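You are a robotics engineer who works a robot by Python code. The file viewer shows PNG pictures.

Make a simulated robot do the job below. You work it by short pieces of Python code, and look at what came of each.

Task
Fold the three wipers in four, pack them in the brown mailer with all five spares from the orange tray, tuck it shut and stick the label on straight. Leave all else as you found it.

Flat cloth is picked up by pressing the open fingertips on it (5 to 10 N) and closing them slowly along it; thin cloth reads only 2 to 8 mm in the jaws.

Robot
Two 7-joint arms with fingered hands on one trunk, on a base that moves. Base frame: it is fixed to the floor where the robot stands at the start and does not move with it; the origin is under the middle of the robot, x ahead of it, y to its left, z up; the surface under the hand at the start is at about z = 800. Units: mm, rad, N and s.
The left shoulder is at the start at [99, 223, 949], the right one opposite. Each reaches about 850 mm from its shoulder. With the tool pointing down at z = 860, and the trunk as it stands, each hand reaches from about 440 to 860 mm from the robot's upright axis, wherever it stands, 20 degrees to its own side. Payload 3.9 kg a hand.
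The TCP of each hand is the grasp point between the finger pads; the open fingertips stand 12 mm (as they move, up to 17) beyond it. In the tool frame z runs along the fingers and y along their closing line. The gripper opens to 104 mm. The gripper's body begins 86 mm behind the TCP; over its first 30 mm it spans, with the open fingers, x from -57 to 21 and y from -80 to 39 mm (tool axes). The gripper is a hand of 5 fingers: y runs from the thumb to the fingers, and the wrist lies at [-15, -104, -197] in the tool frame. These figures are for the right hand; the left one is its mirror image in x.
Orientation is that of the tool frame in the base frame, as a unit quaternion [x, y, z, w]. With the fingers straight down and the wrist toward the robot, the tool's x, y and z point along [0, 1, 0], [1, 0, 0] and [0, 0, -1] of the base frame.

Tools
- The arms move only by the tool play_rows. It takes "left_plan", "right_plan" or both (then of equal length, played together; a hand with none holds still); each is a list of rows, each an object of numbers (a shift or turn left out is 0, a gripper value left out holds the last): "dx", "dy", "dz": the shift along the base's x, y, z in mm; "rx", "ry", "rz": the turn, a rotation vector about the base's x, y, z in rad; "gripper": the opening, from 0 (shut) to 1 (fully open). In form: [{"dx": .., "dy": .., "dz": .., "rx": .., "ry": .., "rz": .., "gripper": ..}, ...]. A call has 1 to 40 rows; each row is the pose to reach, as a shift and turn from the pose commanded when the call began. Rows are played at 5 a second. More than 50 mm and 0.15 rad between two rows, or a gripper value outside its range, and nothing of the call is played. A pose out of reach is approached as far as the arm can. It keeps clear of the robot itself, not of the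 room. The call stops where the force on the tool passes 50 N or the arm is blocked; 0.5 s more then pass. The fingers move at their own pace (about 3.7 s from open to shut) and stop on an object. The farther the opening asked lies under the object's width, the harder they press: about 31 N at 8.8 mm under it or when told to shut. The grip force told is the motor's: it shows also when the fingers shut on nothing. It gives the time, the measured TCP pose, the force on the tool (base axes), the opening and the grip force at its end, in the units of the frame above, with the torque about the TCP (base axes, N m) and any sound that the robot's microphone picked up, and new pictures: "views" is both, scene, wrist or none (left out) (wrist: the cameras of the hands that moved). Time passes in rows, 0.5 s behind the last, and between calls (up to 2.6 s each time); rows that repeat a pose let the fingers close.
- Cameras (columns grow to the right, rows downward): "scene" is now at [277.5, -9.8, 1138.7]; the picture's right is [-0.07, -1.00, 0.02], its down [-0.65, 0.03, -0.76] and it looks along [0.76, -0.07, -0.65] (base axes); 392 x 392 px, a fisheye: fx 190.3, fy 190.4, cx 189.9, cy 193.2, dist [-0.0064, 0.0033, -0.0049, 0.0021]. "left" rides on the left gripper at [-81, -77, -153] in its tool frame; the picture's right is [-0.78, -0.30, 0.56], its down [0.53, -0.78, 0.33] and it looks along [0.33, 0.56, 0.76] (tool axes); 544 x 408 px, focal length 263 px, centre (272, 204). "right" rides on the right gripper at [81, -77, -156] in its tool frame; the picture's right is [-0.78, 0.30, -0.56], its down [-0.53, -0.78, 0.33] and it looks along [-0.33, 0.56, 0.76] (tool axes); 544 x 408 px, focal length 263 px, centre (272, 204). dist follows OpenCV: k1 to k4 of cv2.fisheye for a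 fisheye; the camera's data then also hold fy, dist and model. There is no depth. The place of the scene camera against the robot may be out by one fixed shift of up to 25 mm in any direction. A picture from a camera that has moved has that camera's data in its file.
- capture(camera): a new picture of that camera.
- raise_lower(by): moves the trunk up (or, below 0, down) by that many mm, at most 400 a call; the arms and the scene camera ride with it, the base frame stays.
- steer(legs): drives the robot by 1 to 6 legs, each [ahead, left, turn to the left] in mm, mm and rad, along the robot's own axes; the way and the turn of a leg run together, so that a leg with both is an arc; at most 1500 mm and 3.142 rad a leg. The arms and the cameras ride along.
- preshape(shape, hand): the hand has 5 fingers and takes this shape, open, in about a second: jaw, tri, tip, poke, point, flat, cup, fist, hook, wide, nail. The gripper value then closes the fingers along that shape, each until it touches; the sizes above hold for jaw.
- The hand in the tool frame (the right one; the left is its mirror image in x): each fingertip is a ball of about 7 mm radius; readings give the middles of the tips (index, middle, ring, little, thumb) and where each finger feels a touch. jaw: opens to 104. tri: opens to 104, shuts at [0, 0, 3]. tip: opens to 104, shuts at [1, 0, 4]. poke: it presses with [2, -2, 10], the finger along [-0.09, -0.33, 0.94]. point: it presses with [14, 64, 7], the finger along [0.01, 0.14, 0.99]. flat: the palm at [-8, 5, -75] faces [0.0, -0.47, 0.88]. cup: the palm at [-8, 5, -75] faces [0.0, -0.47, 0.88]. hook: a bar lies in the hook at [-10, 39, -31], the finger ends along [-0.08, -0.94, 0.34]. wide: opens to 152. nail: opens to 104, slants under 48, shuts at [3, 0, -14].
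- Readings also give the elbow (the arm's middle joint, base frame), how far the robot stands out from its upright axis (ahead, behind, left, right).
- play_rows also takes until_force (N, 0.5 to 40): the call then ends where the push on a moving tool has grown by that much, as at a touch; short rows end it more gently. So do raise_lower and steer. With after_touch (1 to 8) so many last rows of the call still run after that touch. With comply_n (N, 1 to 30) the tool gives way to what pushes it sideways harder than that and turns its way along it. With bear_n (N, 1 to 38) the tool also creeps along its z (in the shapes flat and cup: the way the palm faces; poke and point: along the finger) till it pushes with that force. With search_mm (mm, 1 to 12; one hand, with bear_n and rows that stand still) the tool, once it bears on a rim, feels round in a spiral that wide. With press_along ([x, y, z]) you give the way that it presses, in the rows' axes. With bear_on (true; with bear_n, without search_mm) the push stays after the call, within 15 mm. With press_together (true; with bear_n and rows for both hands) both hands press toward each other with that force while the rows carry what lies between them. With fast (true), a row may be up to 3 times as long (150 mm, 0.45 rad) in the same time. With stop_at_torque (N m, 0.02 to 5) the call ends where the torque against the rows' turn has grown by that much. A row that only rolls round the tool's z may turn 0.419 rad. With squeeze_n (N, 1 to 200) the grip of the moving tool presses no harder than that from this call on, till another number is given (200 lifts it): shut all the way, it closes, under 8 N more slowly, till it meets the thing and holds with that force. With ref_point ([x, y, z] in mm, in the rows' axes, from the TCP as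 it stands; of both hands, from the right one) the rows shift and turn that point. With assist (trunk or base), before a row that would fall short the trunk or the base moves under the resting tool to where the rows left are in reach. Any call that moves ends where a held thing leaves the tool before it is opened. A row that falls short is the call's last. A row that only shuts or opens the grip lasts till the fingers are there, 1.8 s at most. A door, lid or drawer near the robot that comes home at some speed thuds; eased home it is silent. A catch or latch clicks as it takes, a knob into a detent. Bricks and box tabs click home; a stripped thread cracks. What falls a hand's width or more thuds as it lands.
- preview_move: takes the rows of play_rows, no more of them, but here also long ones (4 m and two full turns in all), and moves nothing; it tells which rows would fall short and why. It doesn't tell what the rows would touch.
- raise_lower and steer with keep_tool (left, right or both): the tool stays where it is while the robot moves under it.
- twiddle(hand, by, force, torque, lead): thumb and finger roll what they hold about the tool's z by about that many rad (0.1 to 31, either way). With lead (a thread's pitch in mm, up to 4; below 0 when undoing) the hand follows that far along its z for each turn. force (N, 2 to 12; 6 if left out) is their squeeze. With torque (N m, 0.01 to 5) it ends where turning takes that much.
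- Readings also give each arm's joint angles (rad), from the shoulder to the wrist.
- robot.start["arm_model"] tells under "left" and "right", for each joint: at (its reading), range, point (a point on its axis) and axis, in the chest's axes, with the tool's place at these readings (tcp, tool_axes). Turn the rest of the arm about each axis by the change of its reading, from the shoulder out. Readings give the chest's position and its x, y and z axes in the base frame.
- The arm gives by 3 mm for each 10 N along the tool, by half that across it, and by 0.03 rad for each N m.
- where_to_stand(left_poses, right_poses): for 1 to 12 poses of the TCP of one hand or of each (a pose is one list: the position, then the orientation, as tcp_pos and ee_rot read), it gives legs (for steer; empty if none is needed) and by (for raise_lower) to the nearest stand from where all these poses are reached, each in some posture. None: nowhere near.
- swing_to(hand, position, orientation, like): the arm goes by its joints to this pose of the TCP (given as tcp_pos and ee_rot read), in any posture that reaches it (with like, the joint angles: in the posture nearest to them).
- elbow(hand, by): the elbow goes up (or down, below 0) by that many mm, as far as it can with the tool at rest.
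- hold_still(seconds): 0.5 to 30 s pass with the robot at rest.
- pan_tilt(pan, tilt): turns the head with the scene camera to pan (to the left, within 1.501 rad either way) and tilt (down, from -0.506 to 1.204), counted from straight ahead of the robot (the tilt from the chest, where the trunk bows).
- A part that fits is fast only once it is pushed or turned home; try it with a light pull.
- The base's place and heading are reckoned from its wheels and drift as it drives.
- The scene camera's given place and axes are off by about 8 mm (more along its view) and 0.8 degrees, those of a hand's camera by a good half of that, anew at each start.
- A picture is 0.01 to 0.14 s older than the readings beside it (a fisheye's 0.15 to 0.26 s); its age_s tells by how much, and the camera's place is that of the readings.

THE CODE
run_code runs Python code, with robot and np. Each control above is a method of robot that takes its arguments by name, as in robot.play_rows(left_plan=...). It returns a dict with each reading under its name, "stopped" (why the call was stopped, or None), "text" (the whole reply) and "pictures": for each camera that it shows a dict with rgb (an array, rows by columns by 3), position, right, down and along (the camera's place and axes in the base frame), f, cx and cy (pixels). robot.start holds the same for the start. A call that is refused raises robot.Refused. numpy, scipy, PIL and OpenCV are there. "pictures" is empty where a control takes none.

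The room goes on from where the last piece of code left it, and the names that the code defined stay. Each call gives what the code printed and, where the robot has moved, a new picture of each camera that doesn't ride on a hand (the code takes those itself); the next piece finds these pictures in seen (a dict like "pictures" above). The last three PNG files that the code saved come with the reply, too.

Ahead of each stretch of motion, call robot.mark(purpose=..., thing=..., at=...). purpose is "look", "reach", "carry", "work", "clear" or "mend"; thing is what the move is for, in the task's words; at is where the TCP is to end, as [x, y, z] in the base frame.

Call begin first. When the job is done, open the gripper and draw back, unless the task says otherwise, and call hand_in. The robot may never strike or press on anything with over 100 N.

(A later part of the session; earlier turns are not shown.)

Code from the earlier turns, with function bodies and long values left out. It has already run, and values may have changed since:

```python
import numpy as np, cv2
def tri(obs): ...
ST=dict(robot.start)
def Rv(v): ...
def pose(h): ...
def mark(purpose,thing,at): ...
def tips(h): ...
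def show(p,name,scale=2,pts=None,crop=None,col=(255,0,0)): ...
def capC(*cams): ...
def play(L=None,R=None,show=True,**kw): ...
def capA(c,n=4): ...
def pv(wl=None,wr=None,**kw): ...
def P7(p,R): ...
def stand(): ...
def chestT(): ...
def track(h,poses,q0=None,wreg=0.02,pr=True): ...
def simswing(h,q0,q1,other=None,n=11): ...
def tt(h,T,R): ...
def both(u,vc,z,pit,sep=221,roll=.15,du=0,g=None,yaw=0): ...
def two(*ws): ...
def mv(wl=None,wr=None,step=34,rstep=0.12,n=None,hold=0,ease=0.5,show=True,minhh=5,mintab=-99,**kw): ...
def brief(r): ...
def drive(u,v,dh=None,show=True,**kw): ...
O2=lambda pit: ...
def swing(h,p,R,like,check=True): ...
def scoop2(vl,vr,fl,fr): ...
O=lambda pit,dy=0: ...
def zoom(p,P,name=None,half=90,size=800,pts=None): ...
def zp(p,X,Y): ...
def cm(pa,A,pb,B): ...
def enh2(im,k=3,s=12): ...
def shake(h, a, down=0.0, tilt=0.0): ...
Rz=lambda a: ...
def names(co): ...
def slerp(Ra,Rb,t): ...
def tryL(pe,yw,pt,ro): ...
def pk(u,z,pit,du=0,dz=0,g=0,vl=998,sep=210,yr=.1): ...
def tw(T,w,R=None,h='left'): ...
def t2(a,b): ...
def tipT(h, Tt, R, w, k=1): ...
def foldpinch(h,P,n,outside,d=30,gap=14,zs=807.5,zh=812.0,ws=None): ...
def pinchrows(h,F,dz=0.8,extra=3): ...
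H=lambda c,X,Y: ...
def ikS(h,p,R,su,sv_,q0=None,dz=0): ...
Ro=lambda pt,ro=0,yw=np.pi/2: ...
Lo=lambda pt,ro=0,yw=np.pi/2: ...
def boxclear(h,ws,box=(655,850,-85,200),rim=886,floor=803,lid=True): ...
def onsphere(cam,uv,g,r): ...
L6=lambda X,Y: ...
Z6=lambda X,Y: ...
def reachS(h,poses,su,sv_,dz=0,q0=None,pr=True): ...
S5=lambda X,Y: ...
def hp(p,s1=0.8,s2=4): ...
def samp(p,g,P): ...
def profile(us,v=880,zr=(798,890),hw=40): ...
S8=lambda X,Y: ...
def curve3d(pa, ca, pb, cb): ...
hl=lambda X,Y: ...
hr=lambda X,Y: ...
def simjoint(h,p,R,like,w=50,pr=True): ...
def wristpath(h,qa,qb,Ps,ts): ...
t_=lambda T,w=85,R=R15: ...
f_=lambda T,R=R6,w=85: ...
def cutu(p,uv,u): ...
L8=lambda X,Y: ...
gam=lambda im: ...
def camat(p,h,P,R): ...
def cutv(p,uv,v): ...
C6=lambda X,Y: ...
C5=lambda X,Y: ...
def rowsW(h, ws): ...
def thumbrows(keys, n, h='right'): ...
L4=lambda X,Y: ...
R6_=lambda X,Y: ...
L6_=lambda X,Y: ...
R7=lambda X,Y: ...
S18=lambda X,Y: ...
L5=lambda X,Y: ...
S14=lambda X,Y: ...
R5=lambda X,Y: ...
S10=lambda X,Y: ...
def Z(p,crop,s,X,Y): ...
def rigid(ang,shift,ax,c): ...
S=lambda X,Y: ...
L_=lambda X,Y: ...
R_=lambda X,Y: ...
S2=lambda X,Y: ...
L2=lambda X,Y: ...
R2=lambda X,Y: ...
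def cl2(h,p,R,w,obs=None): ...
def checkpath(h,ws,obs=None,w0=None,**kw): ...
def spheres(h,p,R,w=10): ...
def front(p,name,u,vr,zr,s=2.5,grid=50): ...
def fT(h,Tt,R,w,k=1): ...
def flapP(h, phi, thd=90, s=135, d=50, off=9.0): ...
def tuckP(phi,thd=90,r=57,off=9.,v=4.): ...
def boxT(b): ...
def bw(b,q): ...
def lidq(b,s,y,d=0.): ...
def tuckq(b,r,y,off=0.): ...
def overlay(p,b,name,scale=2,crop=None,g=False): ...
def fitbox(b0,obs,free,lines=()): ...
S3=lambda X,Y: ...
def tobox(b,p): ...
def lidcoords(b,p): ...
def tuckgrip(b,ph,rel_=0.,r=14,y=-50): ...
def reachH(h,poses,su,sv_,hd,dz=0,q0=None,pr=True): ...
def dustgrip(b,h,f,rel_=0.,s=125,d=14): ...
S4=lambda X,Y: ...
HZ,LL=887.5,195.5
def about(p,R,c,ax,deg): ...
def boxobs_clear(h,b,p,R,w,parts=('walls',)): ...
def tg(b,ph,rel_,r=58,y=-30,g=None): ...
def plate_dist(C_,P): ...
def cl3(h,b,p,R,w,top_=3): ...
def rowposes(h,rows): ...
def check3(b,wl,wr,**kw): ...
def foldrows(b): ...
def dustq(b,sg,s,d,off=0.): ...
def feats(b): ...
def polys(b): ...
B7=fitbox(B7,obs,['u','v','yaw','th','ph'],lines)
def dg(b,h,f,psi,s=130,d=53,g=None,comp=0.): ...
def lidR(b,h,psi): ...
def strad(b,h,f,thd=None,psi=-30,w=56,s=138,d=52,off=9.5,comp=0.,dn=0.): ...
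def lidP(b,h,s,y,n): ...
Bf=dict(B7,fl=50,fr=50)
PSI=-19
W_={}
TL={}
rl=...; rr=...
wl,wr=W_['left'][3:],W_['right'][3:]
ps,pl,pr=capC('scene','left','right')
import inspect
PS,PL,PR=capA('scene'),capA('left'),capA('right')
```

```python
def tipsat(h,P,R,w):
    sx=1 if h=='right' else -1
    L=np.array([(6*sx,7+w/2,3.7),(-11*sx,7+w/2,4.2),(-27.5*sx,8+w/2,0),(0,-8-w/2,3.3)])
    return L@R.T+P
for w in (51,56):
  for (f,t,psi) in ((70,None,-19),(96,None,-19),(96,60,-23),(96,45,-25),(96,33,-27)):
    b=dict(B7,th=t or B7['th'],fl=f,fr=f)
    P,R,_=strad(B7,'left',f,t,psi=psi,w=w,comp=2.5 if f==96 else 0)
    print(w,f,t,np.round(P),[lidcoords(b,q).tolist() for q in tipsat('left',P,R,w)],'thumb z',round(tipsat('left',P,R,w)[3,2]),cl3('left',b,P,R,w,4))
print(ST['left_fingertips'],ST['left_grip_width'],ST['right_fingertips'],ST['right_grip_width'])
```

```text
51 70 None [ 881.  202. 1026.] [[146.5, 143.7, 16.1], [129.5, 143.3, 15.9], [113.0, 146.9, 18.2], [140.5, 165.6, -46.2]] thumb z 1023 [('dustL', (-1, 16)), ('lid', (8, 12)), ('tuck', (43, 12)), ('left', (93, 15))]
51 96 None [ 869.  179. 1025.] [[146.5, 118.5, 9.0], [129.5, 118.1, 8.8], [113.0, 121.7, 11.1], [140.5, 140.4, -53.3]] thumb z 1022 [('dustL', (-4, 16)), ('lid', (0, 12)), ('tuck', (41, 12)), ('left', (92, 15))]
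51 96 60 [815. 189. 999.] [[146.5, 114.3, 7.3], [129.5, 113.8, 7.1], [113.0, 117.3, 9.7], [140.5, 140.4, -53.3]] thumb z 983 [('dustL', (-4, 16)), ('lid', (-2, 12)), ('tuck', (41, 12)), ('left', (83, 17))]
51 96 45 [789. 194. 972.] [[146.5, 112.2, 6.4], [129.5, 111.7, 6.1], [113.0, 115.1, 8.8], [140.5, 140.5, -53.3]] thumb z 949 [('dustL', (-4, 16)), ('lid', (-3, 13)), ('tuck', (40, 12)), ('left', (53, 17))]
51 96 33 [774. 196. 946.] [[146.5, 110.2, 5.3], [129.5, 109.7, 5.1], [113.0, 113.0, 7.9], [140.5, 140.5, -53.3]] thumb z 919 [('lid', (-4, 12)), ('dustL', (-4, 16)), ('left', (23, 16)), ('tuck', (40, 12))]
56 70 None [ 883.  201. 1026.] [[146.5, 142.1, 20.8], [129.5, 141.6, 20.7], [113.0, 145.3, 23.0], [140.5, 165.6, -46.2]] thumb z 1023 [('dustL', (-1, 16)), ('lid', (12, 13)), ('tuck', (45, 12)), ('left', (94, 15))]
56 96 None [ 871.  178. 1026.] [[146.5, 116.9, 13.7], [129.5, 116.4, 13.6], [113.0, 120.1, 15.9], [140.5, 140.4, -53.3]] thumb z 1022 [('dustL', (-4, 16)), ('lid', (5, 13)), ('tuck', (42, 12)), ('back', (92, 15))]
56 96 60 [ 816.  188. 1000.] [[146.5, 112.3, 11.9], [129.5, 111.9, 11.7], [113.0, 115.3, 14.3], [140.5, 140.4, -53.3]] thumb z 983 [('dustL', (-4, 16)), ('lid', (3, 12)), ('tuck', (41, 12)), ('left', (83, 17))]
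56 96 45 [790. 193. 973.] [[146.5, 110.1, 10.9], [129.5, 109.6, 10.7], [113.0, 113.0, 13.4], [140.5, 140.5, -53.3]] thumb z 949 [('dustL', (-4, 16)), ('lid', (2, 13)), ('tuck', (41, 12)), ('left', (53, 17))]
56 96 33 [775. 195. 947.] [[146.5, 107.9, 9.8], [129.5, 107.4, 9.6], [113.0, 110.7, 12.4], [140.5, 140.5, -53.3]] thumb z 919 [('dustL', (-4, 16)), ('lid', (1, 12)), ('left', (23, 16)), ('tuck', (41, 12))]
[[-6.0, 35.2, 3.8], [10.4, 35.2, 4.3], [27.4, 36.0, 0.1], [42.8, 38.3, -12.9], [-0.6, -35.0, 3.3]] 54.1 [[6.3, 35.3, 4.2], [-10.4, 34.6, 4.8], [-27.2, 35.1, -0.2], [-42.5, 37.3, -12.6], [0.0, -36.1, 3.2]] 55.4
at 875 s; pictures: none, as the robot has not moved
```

```python
wl=[strad(B7,'left',70,psi=-19,w=55)[:2],strad(B7,'left',96,psi=-20,w=55,comp=2.5)[:2]]
wr=[strad(B7,'right',70,psi=-19,w=55)[:2],strad(B7,'right',96,psi=-20,w=55,comp=2.5)[:2]]
mark('work','dust flaps of the mailer',wr[-1][0])
mv(wl,wr,step=12)
PS,PL,PR=capA('scene'),capA('left'),capA('right')
overlay(PS,dict(B7,fl=96,fr=96),'s.png',4,crop=(90,80,290,240))
overlay(PL,dict(B7,fl=96,fr=96),'l.png',2); overlay(PR,dict(B7,fl=96,fr=96),'r.png',2)
for h in ('left','right'): print(h,[lidcoords(B7,t).tolist() for t in tips(h)])
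print({k:v for k,v in ST.items() if 'touch' in k or 'torque' in k})
```

```text
5 rows hand-hand (217, 4, 12, 12)  table (np.float64(152.6), 4, 'right', 3)
t=876.3 stopped=None
 L uvz[ 869.93  177.99 1025.6 ] z^[-0.54, -0.84, -0.04] y^[0.84, -0.54, 0.09] F[ 0.69  2.64 -1.  ] w=55.8 g=0.1 q=[1.1, 0.6, -1.0, 0.8, -0.4, 1.1, 2.9]
 R uvz[ 811.42  -78.91 1025.3 ] z^[-0.12, 0.99, -0.04] y^[0.99, 0.12, 0.08] F[-2.56 -1.12  0.1 ] w=57.1 g=0.0 q=[1.1, 0.6, -1.0, 0.8, -0.4, 1.1, 2.9]
  > left_touch: [-, -, -, -, [0.5, -35.4, 9.4]]
  > right_touch: [-, -, -, -, [0.3, -32.8, 9.3]]
left [[146.5, 115.9, 12.7], [130.0, 115.5, 12.6], [113.1, 119.2, 14.7], [97.7, 130.7, 21.4], [139.0, 142.3, -55.2]]
right [[146.4, -115.9, 12.3], [129.7, -115.7, 11.4], [112.9, -120.4, 13.6], [97.7, -131.4, 19.8], [140.4, -141.2, -54.5]]
{'left_ft_torque': [-0.13, -0.01, -0.12], 'right_ft_torque': [-0.1, 0.04, -0.37], 'left_touch': [None, None, None, None, [0.5, -35.4, 9.4]], 'right_touch': [None, None, None, None, [0.3, -32.8, 9.3]]}
at 876 s; pictures: scene, s.png, l.png, r.png
```

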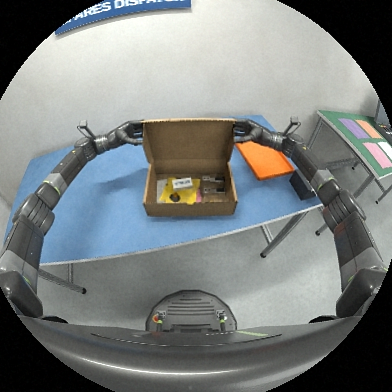

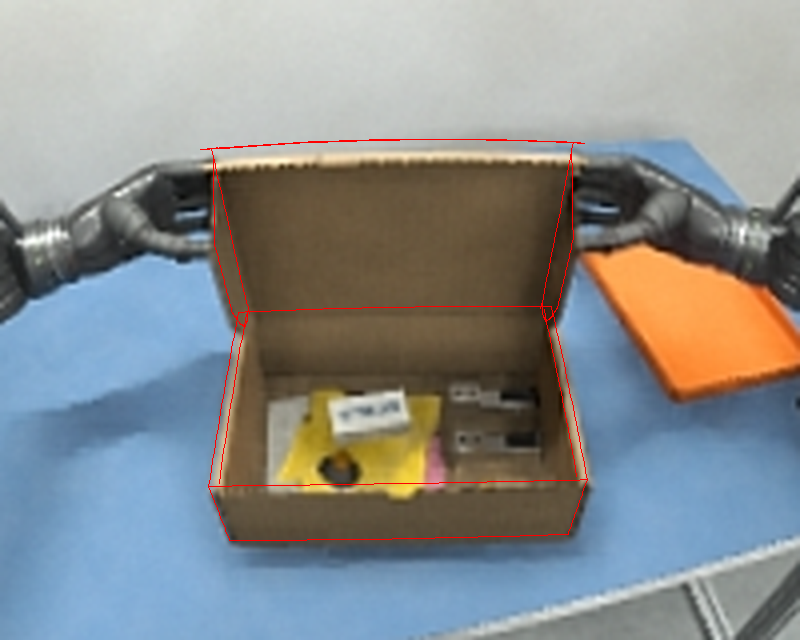

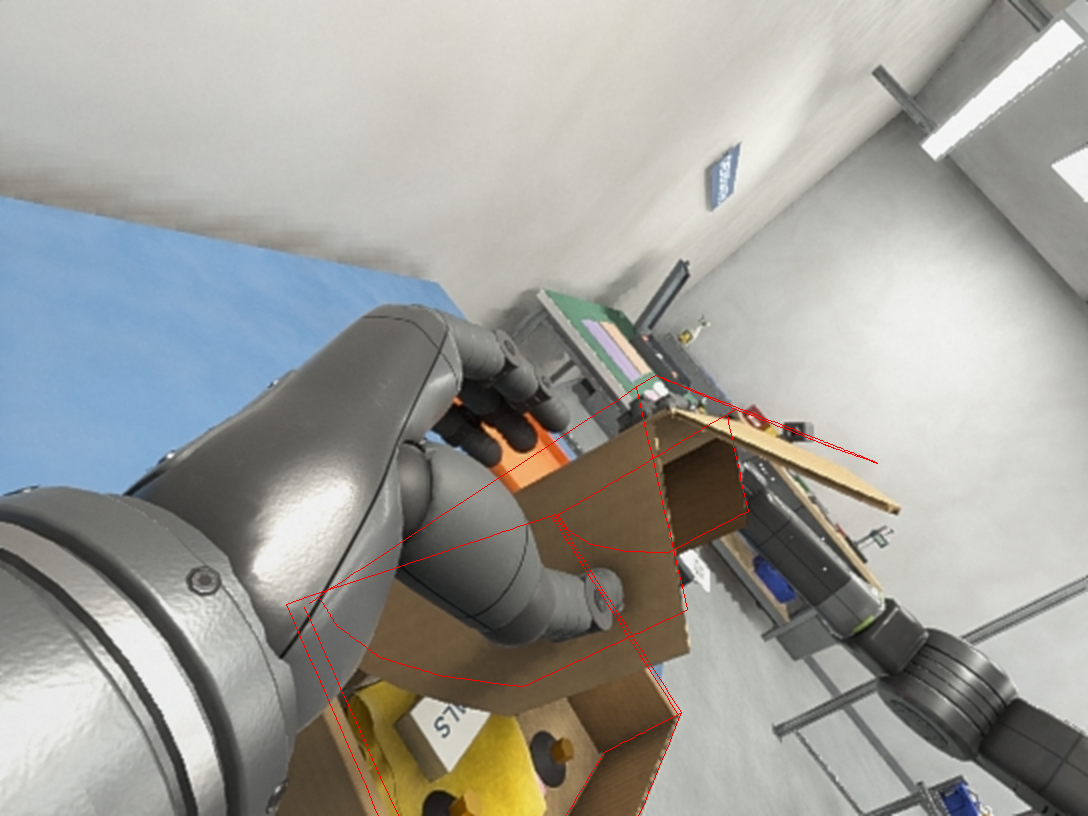

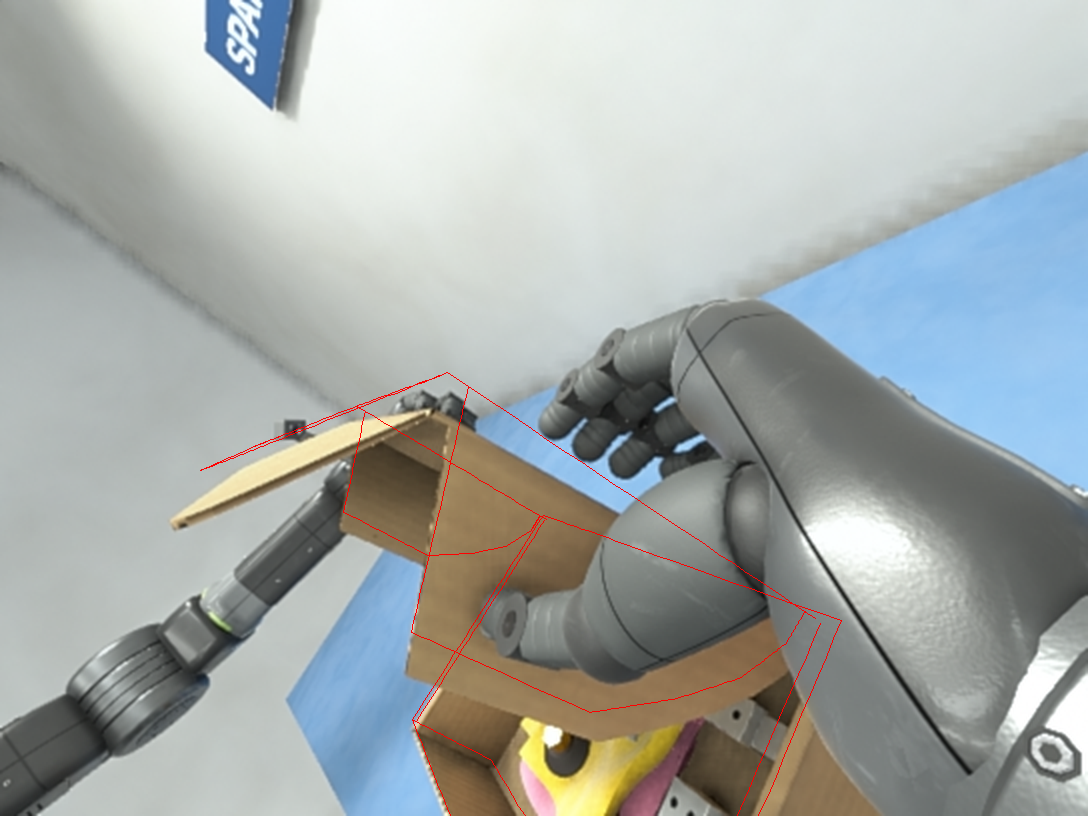

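```python
show(PL,'l.png',4,crop=(290,170,480,360)); show(PR,'r.png',4,crop=(70,170,260,360))
```

```text
at 876 s; pictures: l.png, r.png
```

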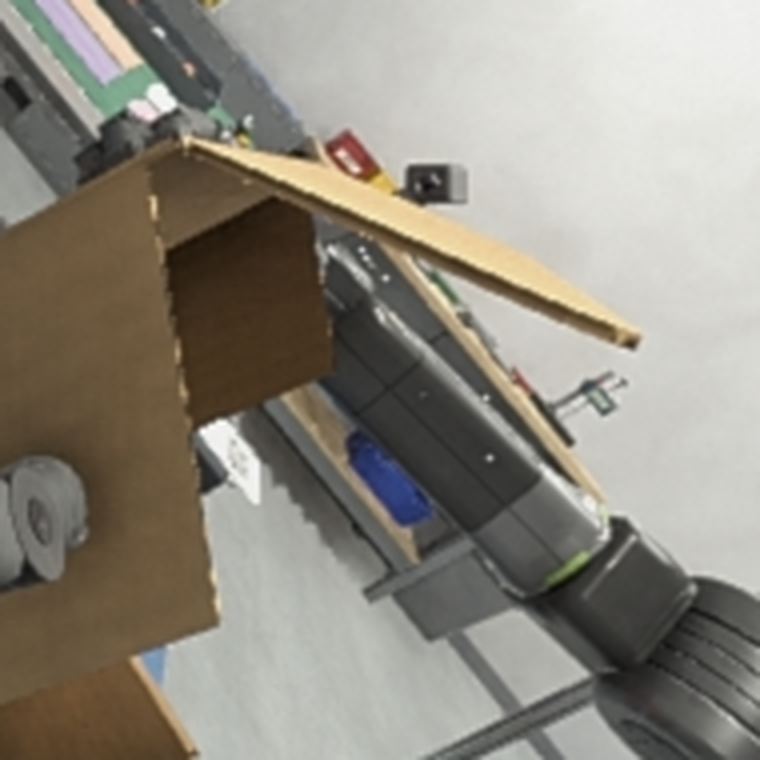

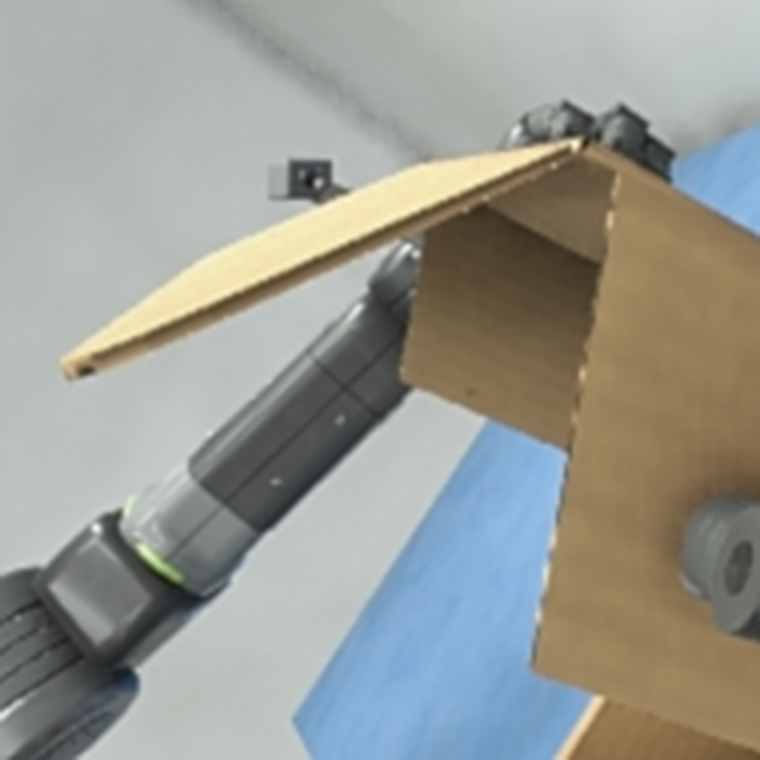

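```python
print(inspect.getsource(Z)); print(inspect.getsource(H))
cL=(290,170,480,360); cR=(70,170,260,360)
obs=[('dtL',Z(PL,cL,4,220,622)),('dtR',Z(PL,cL,4,333,372)),('lidL',Z(PL,cL,4,180,142)),('tcL',Z(PL,cL,4,612,336)),
     ('dtR',Z(PR,cR,4,530,667)),('dtL',Z(PR,cR,4,402,380)),('lidR',Z(PR,cR,4,588,143)),('tcR',Z(PR,cR,4,88,366))]
B8=fitbox(dict(B7,th=79,fl=97,fr=97),obs,['th','ph','fl','fr'])
for h in ('left','right'): print(h,[lidcoords(B8,t).tolist() for t in tips(h)])
overlay(PL,B8,'l.png',2); overlay(PR,B8,'r.png',2)
```

```text
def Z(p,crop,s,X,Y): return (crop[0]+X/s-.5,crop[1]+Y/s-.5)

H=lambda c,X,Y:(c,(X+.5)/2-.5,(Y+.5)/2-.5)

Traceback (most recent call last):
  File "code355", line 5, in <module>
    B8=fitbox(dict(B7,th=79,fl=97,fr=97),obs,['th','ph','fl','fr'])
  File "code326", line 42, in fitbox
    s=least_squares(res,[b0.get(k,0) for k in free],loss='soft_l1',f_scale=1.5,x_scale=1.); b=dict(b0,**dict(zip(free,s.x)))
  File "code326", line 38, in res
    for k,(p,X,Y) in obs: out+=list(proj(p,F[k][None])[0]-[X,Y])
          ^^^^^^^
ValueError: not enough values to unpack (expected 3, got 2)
at 876 s; pictures: none, as the robot has not moved
```

```python
ZZ=lambda p,c,s,X,Y:(p,*Z(p,c,s,X,Y))
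obs=[('dtL',ZZ(PL,cL,4,220,622)),('dtR',ZZ(PL,cL,4,333,372)),('lidL',ZZ(PL,cL,4,180,142)),('tcL',ZZ(PL,cL,4,612,336)),
     ('dtR',ZZ(PR,cR,4,530,667)),('dtL',ZZ(PR,cR,4,402,380)),('lidR',ZZ(PR,cR,4,588,143)),('tcR',ZZ(PR,cR,4,88,366))]
B8=fitbox(dict(B7,th=79,fl=97,fr=97),obs,['th','ph','fl','fr'])
for h in ('left','right'): print(h,[lidcoords(B8,t).tolist() for t in tips(h)])
overlay(PL,B8,'l.png',2); overlay(PR,B8,'r.png',2)
```

```text
{'u': 872.3, 'v': 42.6, 'yaw': -12.7, 'th': 80.5, 'ph': 53.7, 'fl': 94.0, 'fr': 96.4}
[-0.1, -0.1, 1.5, 0.6, 1.4, 0.0, 0.4, 0.1, 1.3, -0.3, 0.3, -0.7, -2.9, 0.7, 2.6, -0.7]
left [[145.2, 115.9, 23.2], [128.8, 115.5, 21.9], [111.7, 119.2, 22.8], [95.9, 130.7, 28.3], [142.6, 142.3, -45.1]]
right [[145.1, -115.9, 22.8], [128.5, -115.7, 20.7], [111.6, -120.4, 21.7], [96.0, -131.4, 26.8], [144.0, -141.2, -44.3]]
at 876 s; pictures: l.png, r.png
```

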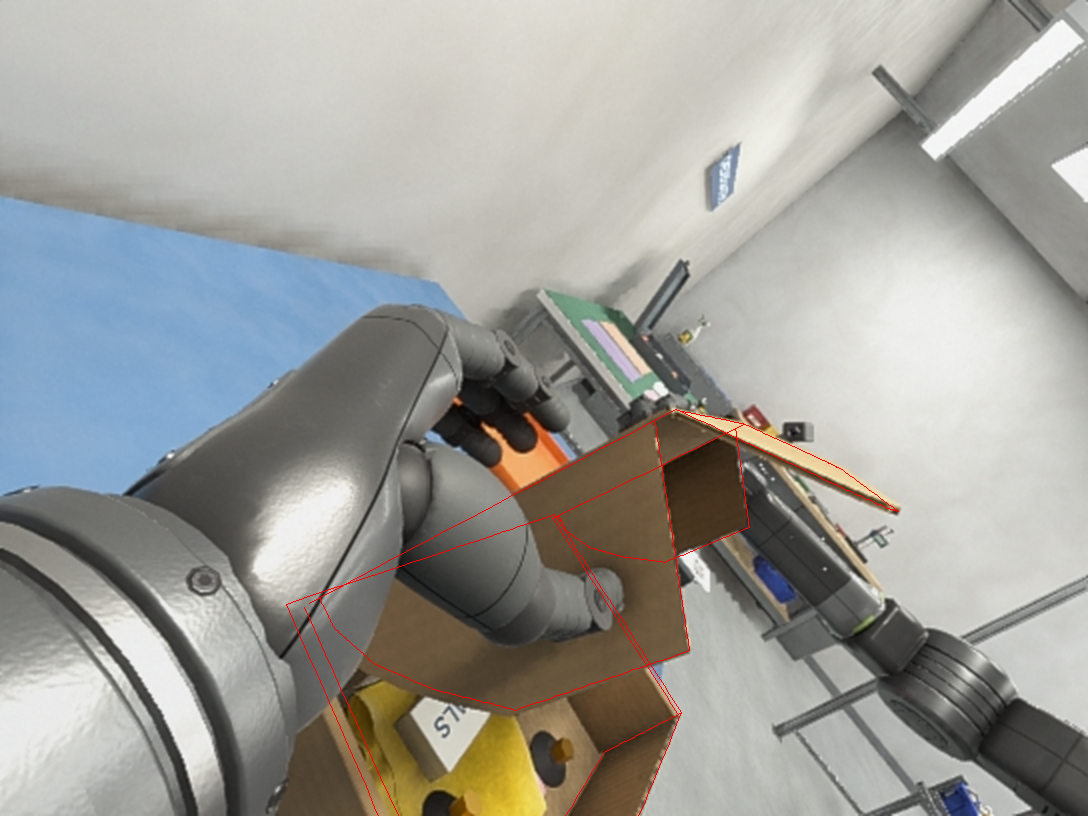

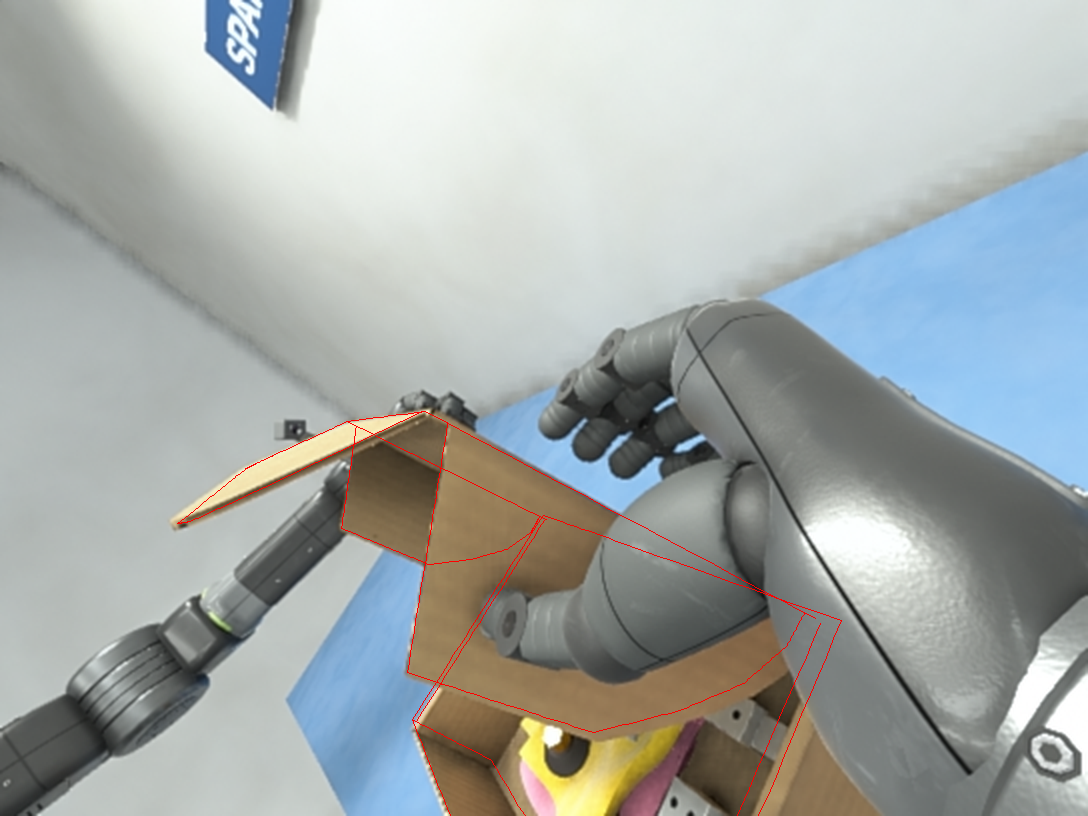

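```python
seq=[(74,-21.3),(63,-22.8),(52,-24.3),(42,-25.7),(33,-27)]
wl=[strad(B7,'left',96,t,psi=ps,w=56,comp=3.2,s=137)[:2] for t,ps in seq]
wr=[strad(B7,'right',96,t,psi=ps,w=56,comp=2.5,s=137)[:2] for t,ps in seq]
mark('work','lid of the mailer',wr[-1][0])
mv(wl,wr,step=12,until_force=12)
PS,PL,PR=capA('scene'),capA('left'),capA('right')
B9=dict(B8,th=31,fl=96,fr=96)
overlay(PS,B9,'s.png',4,crop=(90,80,290,240))
overlay(PL,B9,'l.png',2); overlay(PR,B9,'r.png',2)
for h in ('left','right'): print(h,[lidcoords(B9,t).tolist() for t in tips(h)])
print({k:v for k,v in ST.items() if 'touch' in k or 'torque' in k})
```

```text
12 rows hand-hand (199, 11, 12, 12)  table (np.float64(80.9), 11, 'right', 3)
t=882.0 stopped=None
 L uvz[775.65 194.57 946.9 ] z^[-0.44, -0.82, -0.38] y^[0.37, -0.55, 0.75] F[-0.51  1.94 -0.7 ] w=56.1 g=0.2 q=[0.8, 0.6, -0.8, 1.0, -0.4, 1.3, 1.9]
 R uvz[719.29 -53.59 948.2 ] z^[-0.05, 0.92, -0.38] y^[0.57, 0.34, 0.75] F[ 0.28 -1.78  3.2 ] w=52.9 g=0.6 q=[0.8, 0.6, -0.8, 1.0, -0.5, 1.3, 2.0]
  > left_touch: [-, -, -, -, [0.4, -32.2, 8.8]]
  > right_touch: [[5.8, 29.9, 6.8], [-10.8, 27.8, 5.9], [-27.0, 25.2, 3.4], -, [0.0, -30.8, 8.5]]
left [[145.3, 107.6, 14.9], [128.9, 107.1, 14.2], [111.8, 110.5, 16.3], [96.2, 121.1, 23.7], [141.4, 140.6, -48.3]]
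right [[146.0, -108.9, 14.9], [128.7, -108.4, 13.4], [113.6, -112.7, 12.3], [98.4, -124.0, 16.8], [142.3, -140.5, -46.8]]
{'left_ft_torque': [-0.03, 0.02, -0.01], 'right_ft_torque': [-0.1, -0.02, -0.12], 'left_touch': [None, None, None, None, [0.4, -32.2, 8.8]], 'right_touch': [[5.8, 29.9, 6.8], [-10.8, 27.8, 5.9], [-27.0, 25.2, 3.4], None, [0.0, -30.8, 8.5]]}
at 882 s; pictures: scene, s.png, l.png, r.png
```

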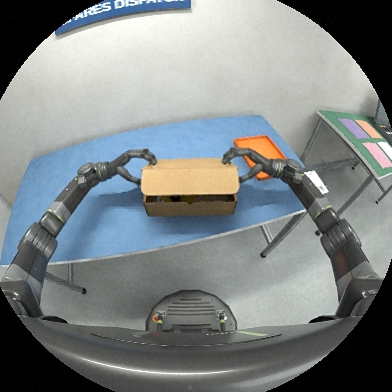

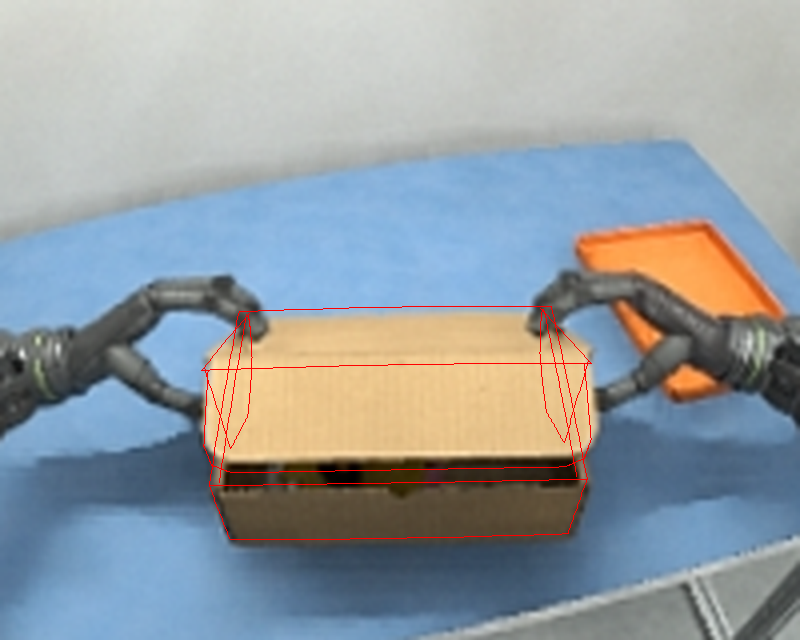

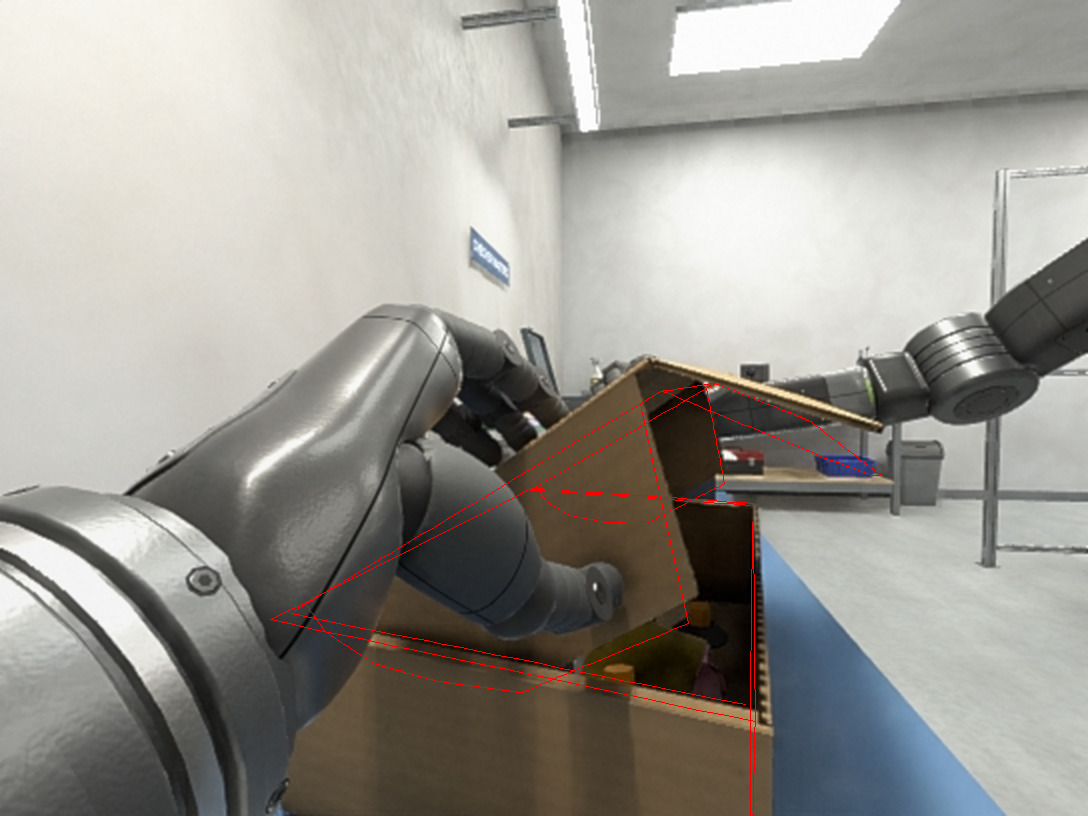

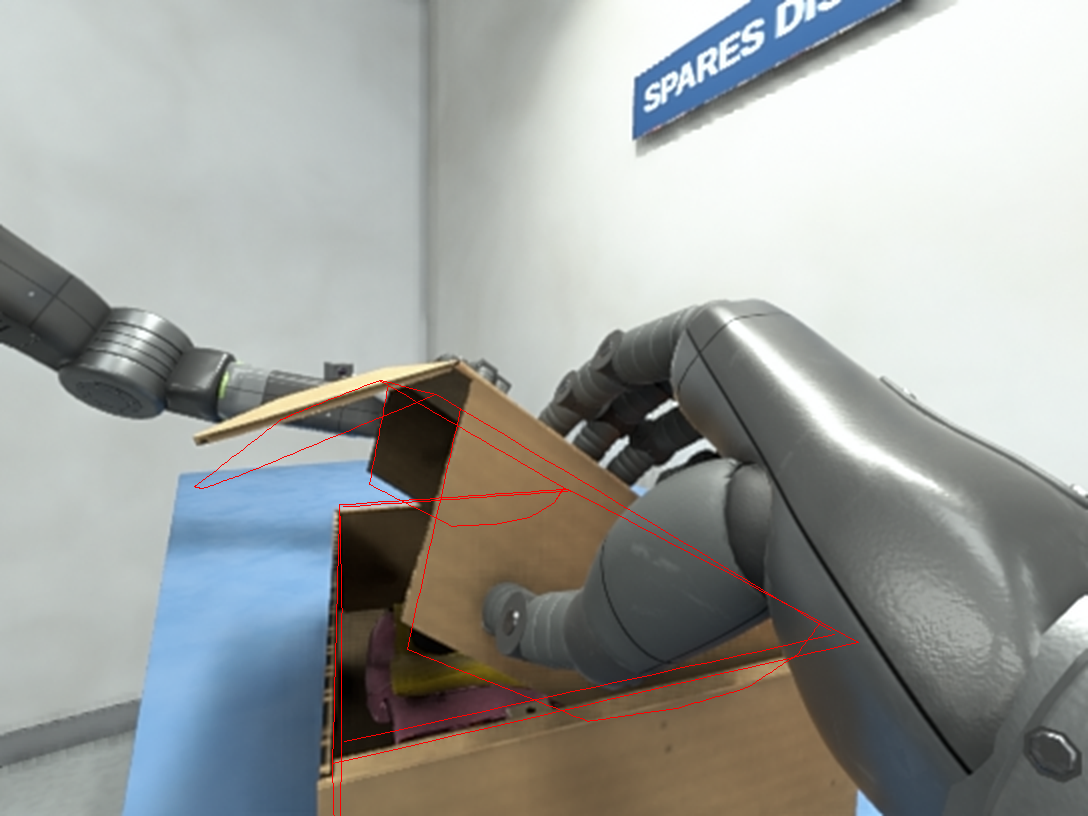

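```python
cL=(300,165,460,385); cR=(85,170,245,400)
show(PL,'l.png',5,crop=cL); show(PR,'r.png',5,crop=cR)
cS=(130,140,250,230); show(PS,'s.png',8,crop=cS)
```

```text
at 882 s; pictures: l.png, r.png, s.png
```

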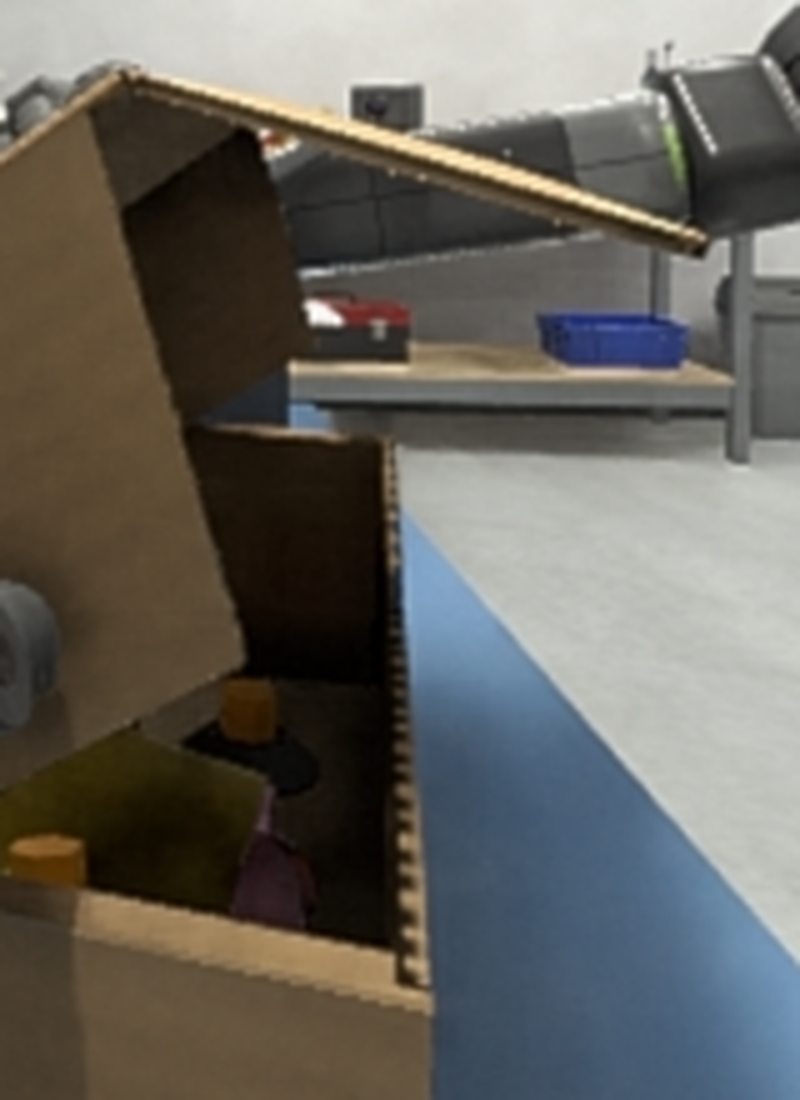

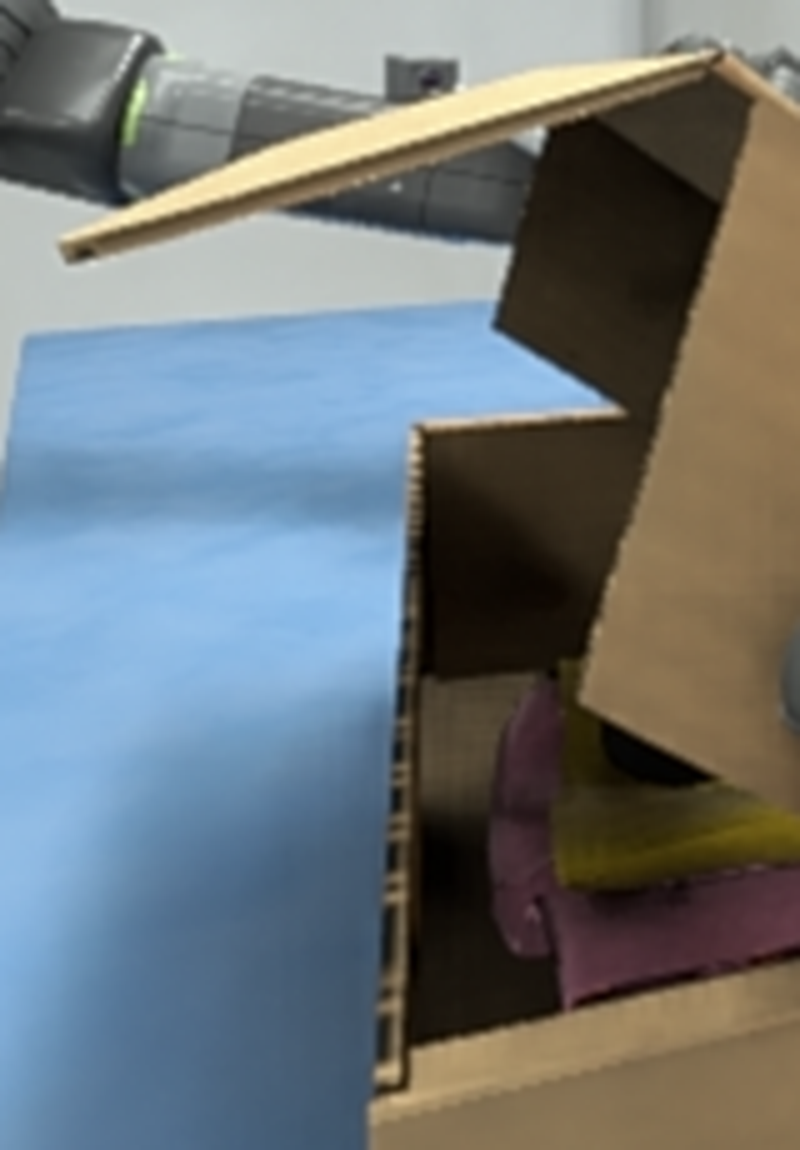

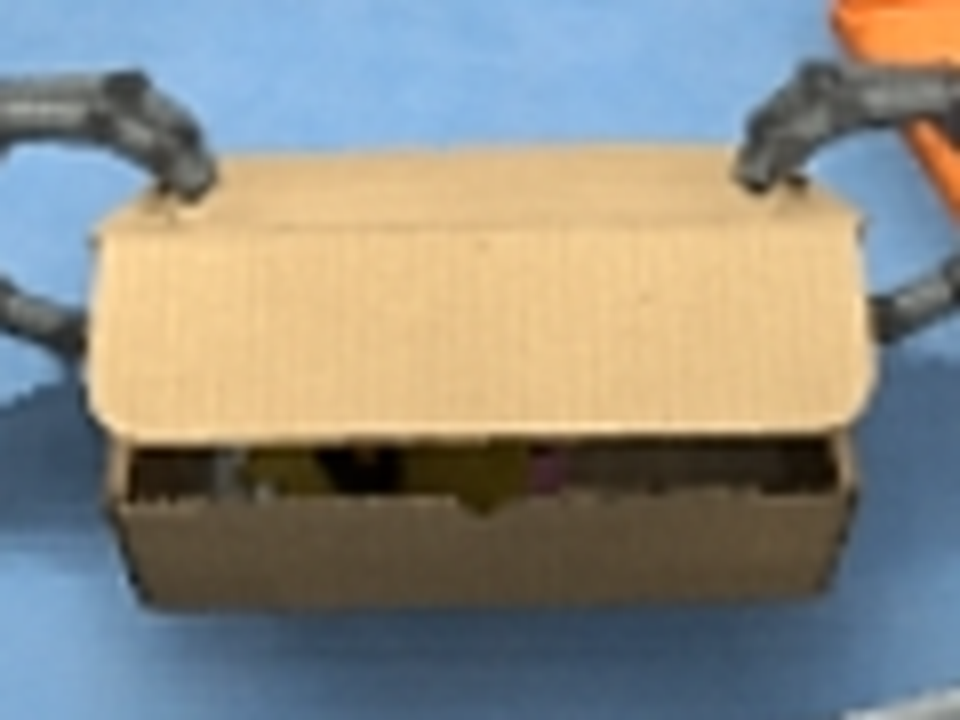

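```python
obs=[('dtL',ZZ(PL,cL,5,246,665)),('dtR',ZZ(PL,cL,5,310,352)),('lidL',ZZ(PL,cL,5,120,76)),('tcL',ZZ(PL,cL,5,678,238)),('rimFL',ZZ(PL,cL,5,434,1012)),('rimFR',ZZ(PL,cL,5,394,436)),
     ('dtR',ZZ(PR,cR,5,580,706)),('dtL',ZZ(PR,cR,5,494,326)),('lidR',ZZ(PR,cR,5,724,56)),('tcR',ZZ(PR,cR,5,85,250)),('rimFR',ZZ(PR,cR,5,368,1124)),('rimFL',ZZ(PR,cR,5,410,424))]
B9=fitbox(dict(B8,th=35,dz=0),obs,['u','v','yaw','dz','th','ph','fl','fr'])
for h in ('left','right'): print(h,[lidcoords(B9,t).tolist() for t in tips(h)])
overlay(PL,B9,'l.png',2); overlay(PR,B9,'r.png',2); overlay(PS,B9,'s.png',8,crop=cS)
# independent triangulation of rim corners
for k in ('rimFL','rimFR','dtL','dtR'):
    o=[x for kk,x in obs if kk==k]; print(k,tri(o),tobox(B9,tri(o)[0] if isinstance(tri(o),tuple) else tri(o)))
```

```text
{'u': 867.2, 'v': 41.4, 'yaw': -12.5, 'th': 35.7, 'ph': 53.5, 'fl': 93.4, 'fr': 96.0, 'dz': -3.6}
[0.0, -0.0, 1.8, -0.3, 0.8, 2.3, -2.3, 0.3, 0.3, -2.0, 0.5, 1.4, -0.2, -0.1, -1.5, 0.6, -0.5, 1.5, 2.5, -2.2, -0.4, -0.6, -0.8, 0.5]
left [[143.8, 110.4, 9.0], [127.4, 109.8, 9.6], [110.5, 113.1, 13.1], [95.5, 123.6, 21.8], [134.7, 143.5, -53.5]]
right [[145.4, -106.1, 8.3], [128.0, -105.7, 8.2], [112.8, -110.1, 8.4], [98.1, -121.5, 14.1], [136.8, -137.6, -53.0]]
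rimFL (array([707.42, 232.74, 883.79]), [0.4435061065785138, 0.44350168874860235]) [-197.31  152.32   87.15]
rimFR (array([641.43, -65.06, 885.35]), [0.1918933166286399, 0.19294101820417398]) [-197.49 -152.71   88.71]
dtL (array([727.45, 210.59, 917.12]), [1.116050626875379, 1.1160145651295865]) [-172.98  135.02  120.48]
dtR (array([670.97, -47.64, 916.26]), [1.2146728150944643, 1.214887441862687]) [-172.4  -129.32  119.61]
at 882 s; pictures: l.png, r.png, s.png
```

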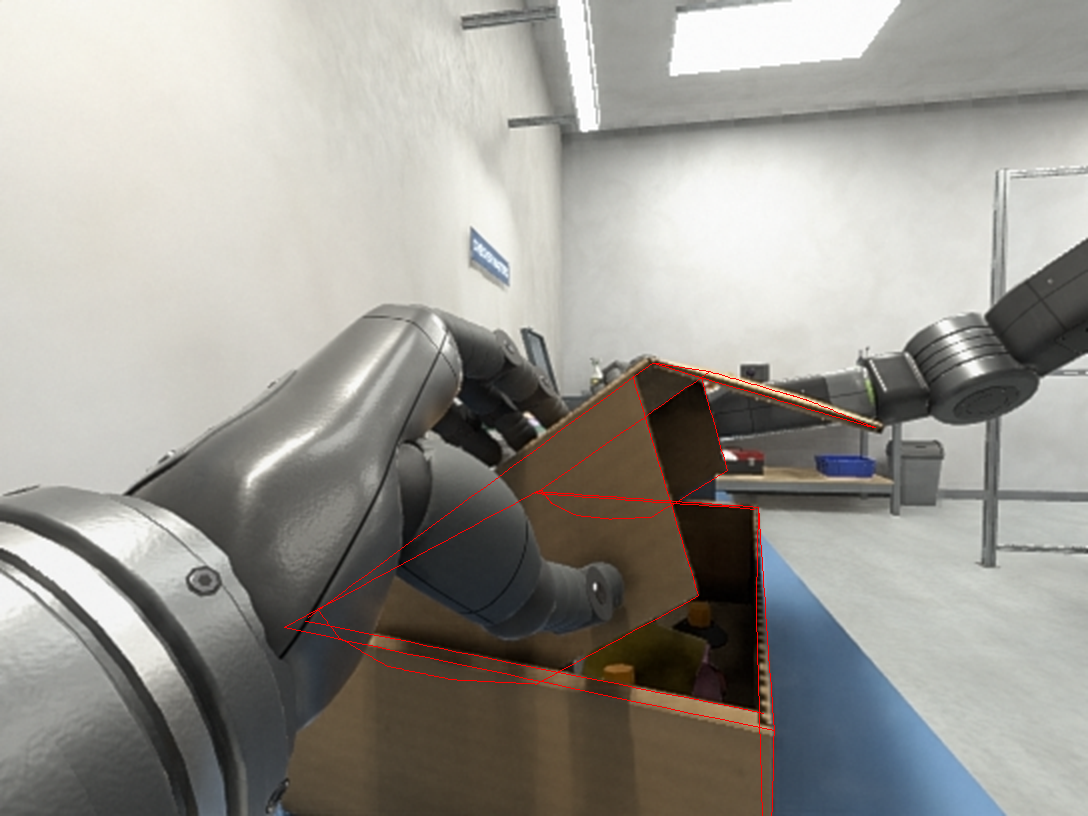

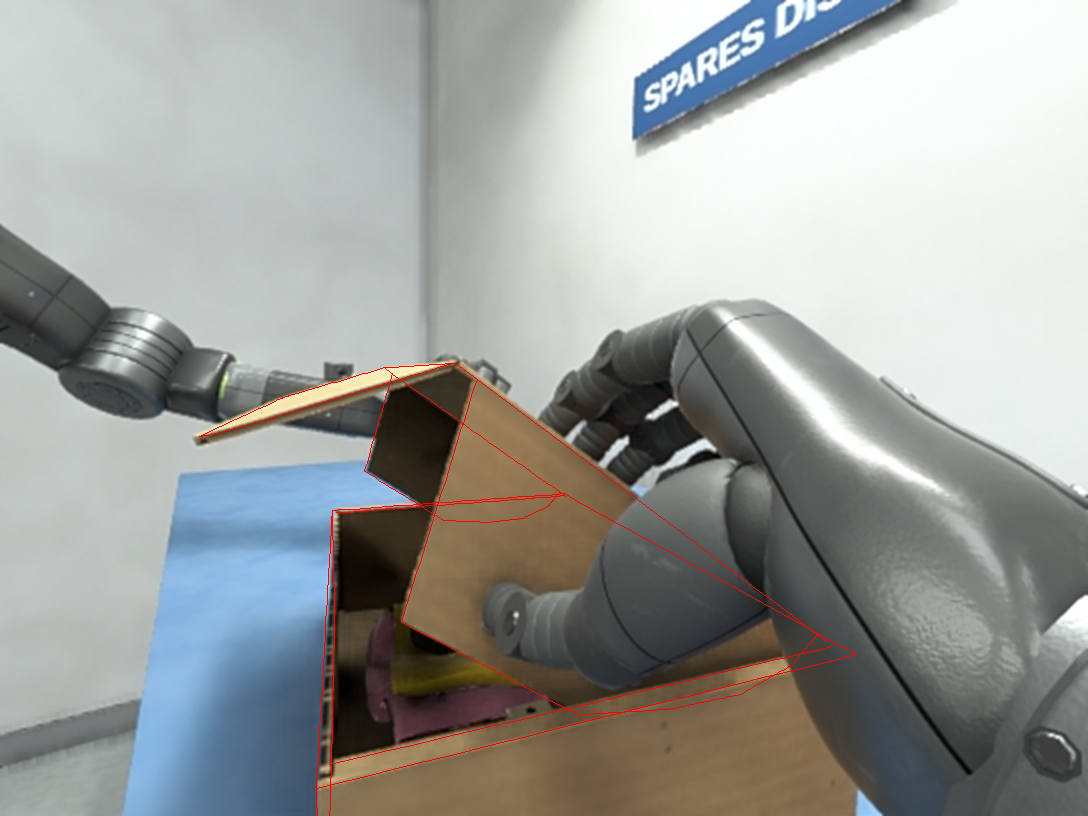

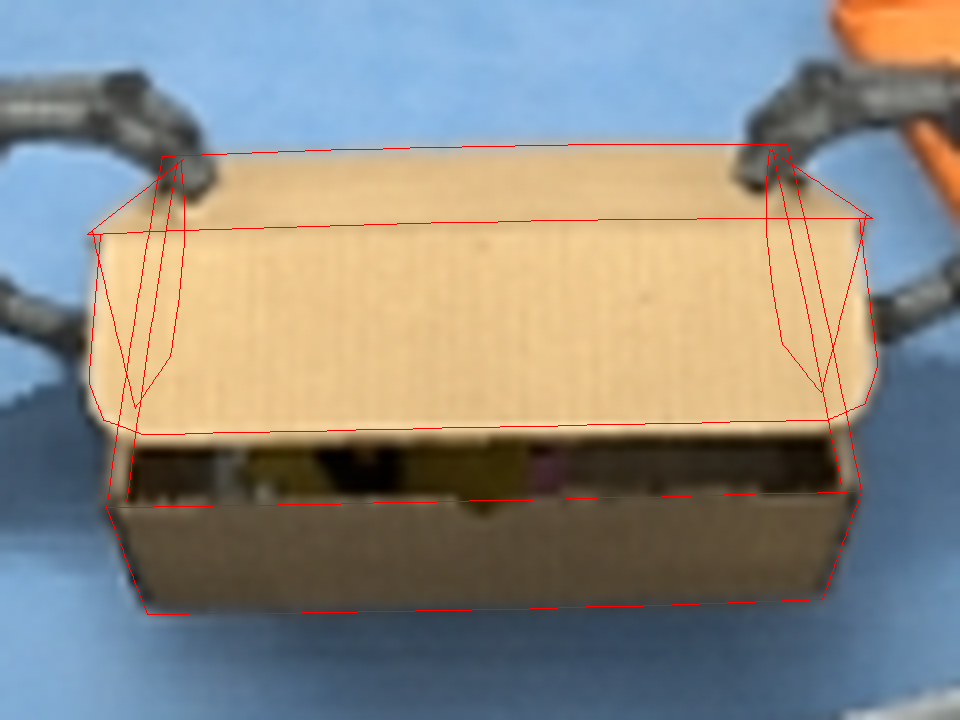

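```python
print(stand())
def strad2(b,thd,ph,r=50,a=35,y=0,roll=0.,off=9.,dw=0.):
    bb=dict(b,th=thd,ph=ph); Rb,_=boxT(b)
    Tt=bw(bb,tuckq(bb,r,y,off)); Tf=bw(bb,lidq(bb,LL-a,y,off))
    yy=Tf-Tt; d=np.linalg.norm(yy); yy/=d; xx=Rb[:,1]; zz=np.cross(xx,yy); R=np.stack([xx,yy,zz],1)
    R=Rv(yy*roll)@R
    return (Tt+Tf)/2-R@np.array([0,-0.5,3.5]),R,d-15-dw
for t,ph in ((32,45),(32,54),(31,80),(30,112),(21,112),(18,112)):
    P,R,w=strad2(B9,t,ph); print(t,ph,np.round(P),np.round(R[:,2],2),round(w,1),cl3('right',dict(B9,th=t,ph=ph),P,R,w,4))
for roll in (0,.2,-.2,.4,-.4):
    print(roll,np.round(strad2(B9,30,112,roll=roll)[1][:,2],2))
```

```text
(array([258.08, 188.35,   0.  ]), -0.227)
32 45 [698.  79. 984.] [-0.1   0.02 -1.  ] 70.6 [('tuck', (-1, 16)), ('lid', (0, 13)), ('dustR', (91, 15)), ('front', (93, 16))]
32 54 [698.  79. 980.] [-0.01  0.   -1.  ] 69.2 [('tuck', (-1, 16)), ('lid', (0, 13)), ('front', (85, 16)), ('dustR', (91, 15))]
31 80 [701.  78. 967.] [ 0.27 -0.06 -0.96] 62.3 [('tuck', (-2, 16)), ('lid', (0, 12)), ('front', (60, 16)), ('dustR', (90, 15))]
30 112 [709.  76. 956.] [ 0.59 -0.13 -0.8 ] 48.7 [('tuck', (-2, 16)), ('lid', (0, 13)), ('front', (42, 16)), ('dustR', (90, 15))]
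21 112 [700.  78. 930.] [ 0.71 -0.16 -0.69] 48.7 [('tuck', (-2, 16)), ('lid', (0, 12)), ('front', (12, 16)), ('dustR', (90, 15))]
18 112 [698.  79. 921.] [ 0.74 -0.16 -0.65] 48.7 [('tuck', (-2, 16)), ('lid', (0, 12)), ('front', (2, 16)), ('table', (86, 0))]
0 [ 0.59 -0.13 -0.8 ]
0.2 [ 0.62  0.07 -0.78]
-0.2 [ 0.54 -0.32 -0.78]
0.4 [ 0.63  0.26 -0.73]
-0.4 [ 0.46 -0.5  -0.73]
at 882 s; pictures: none, as the robot has not moved
```

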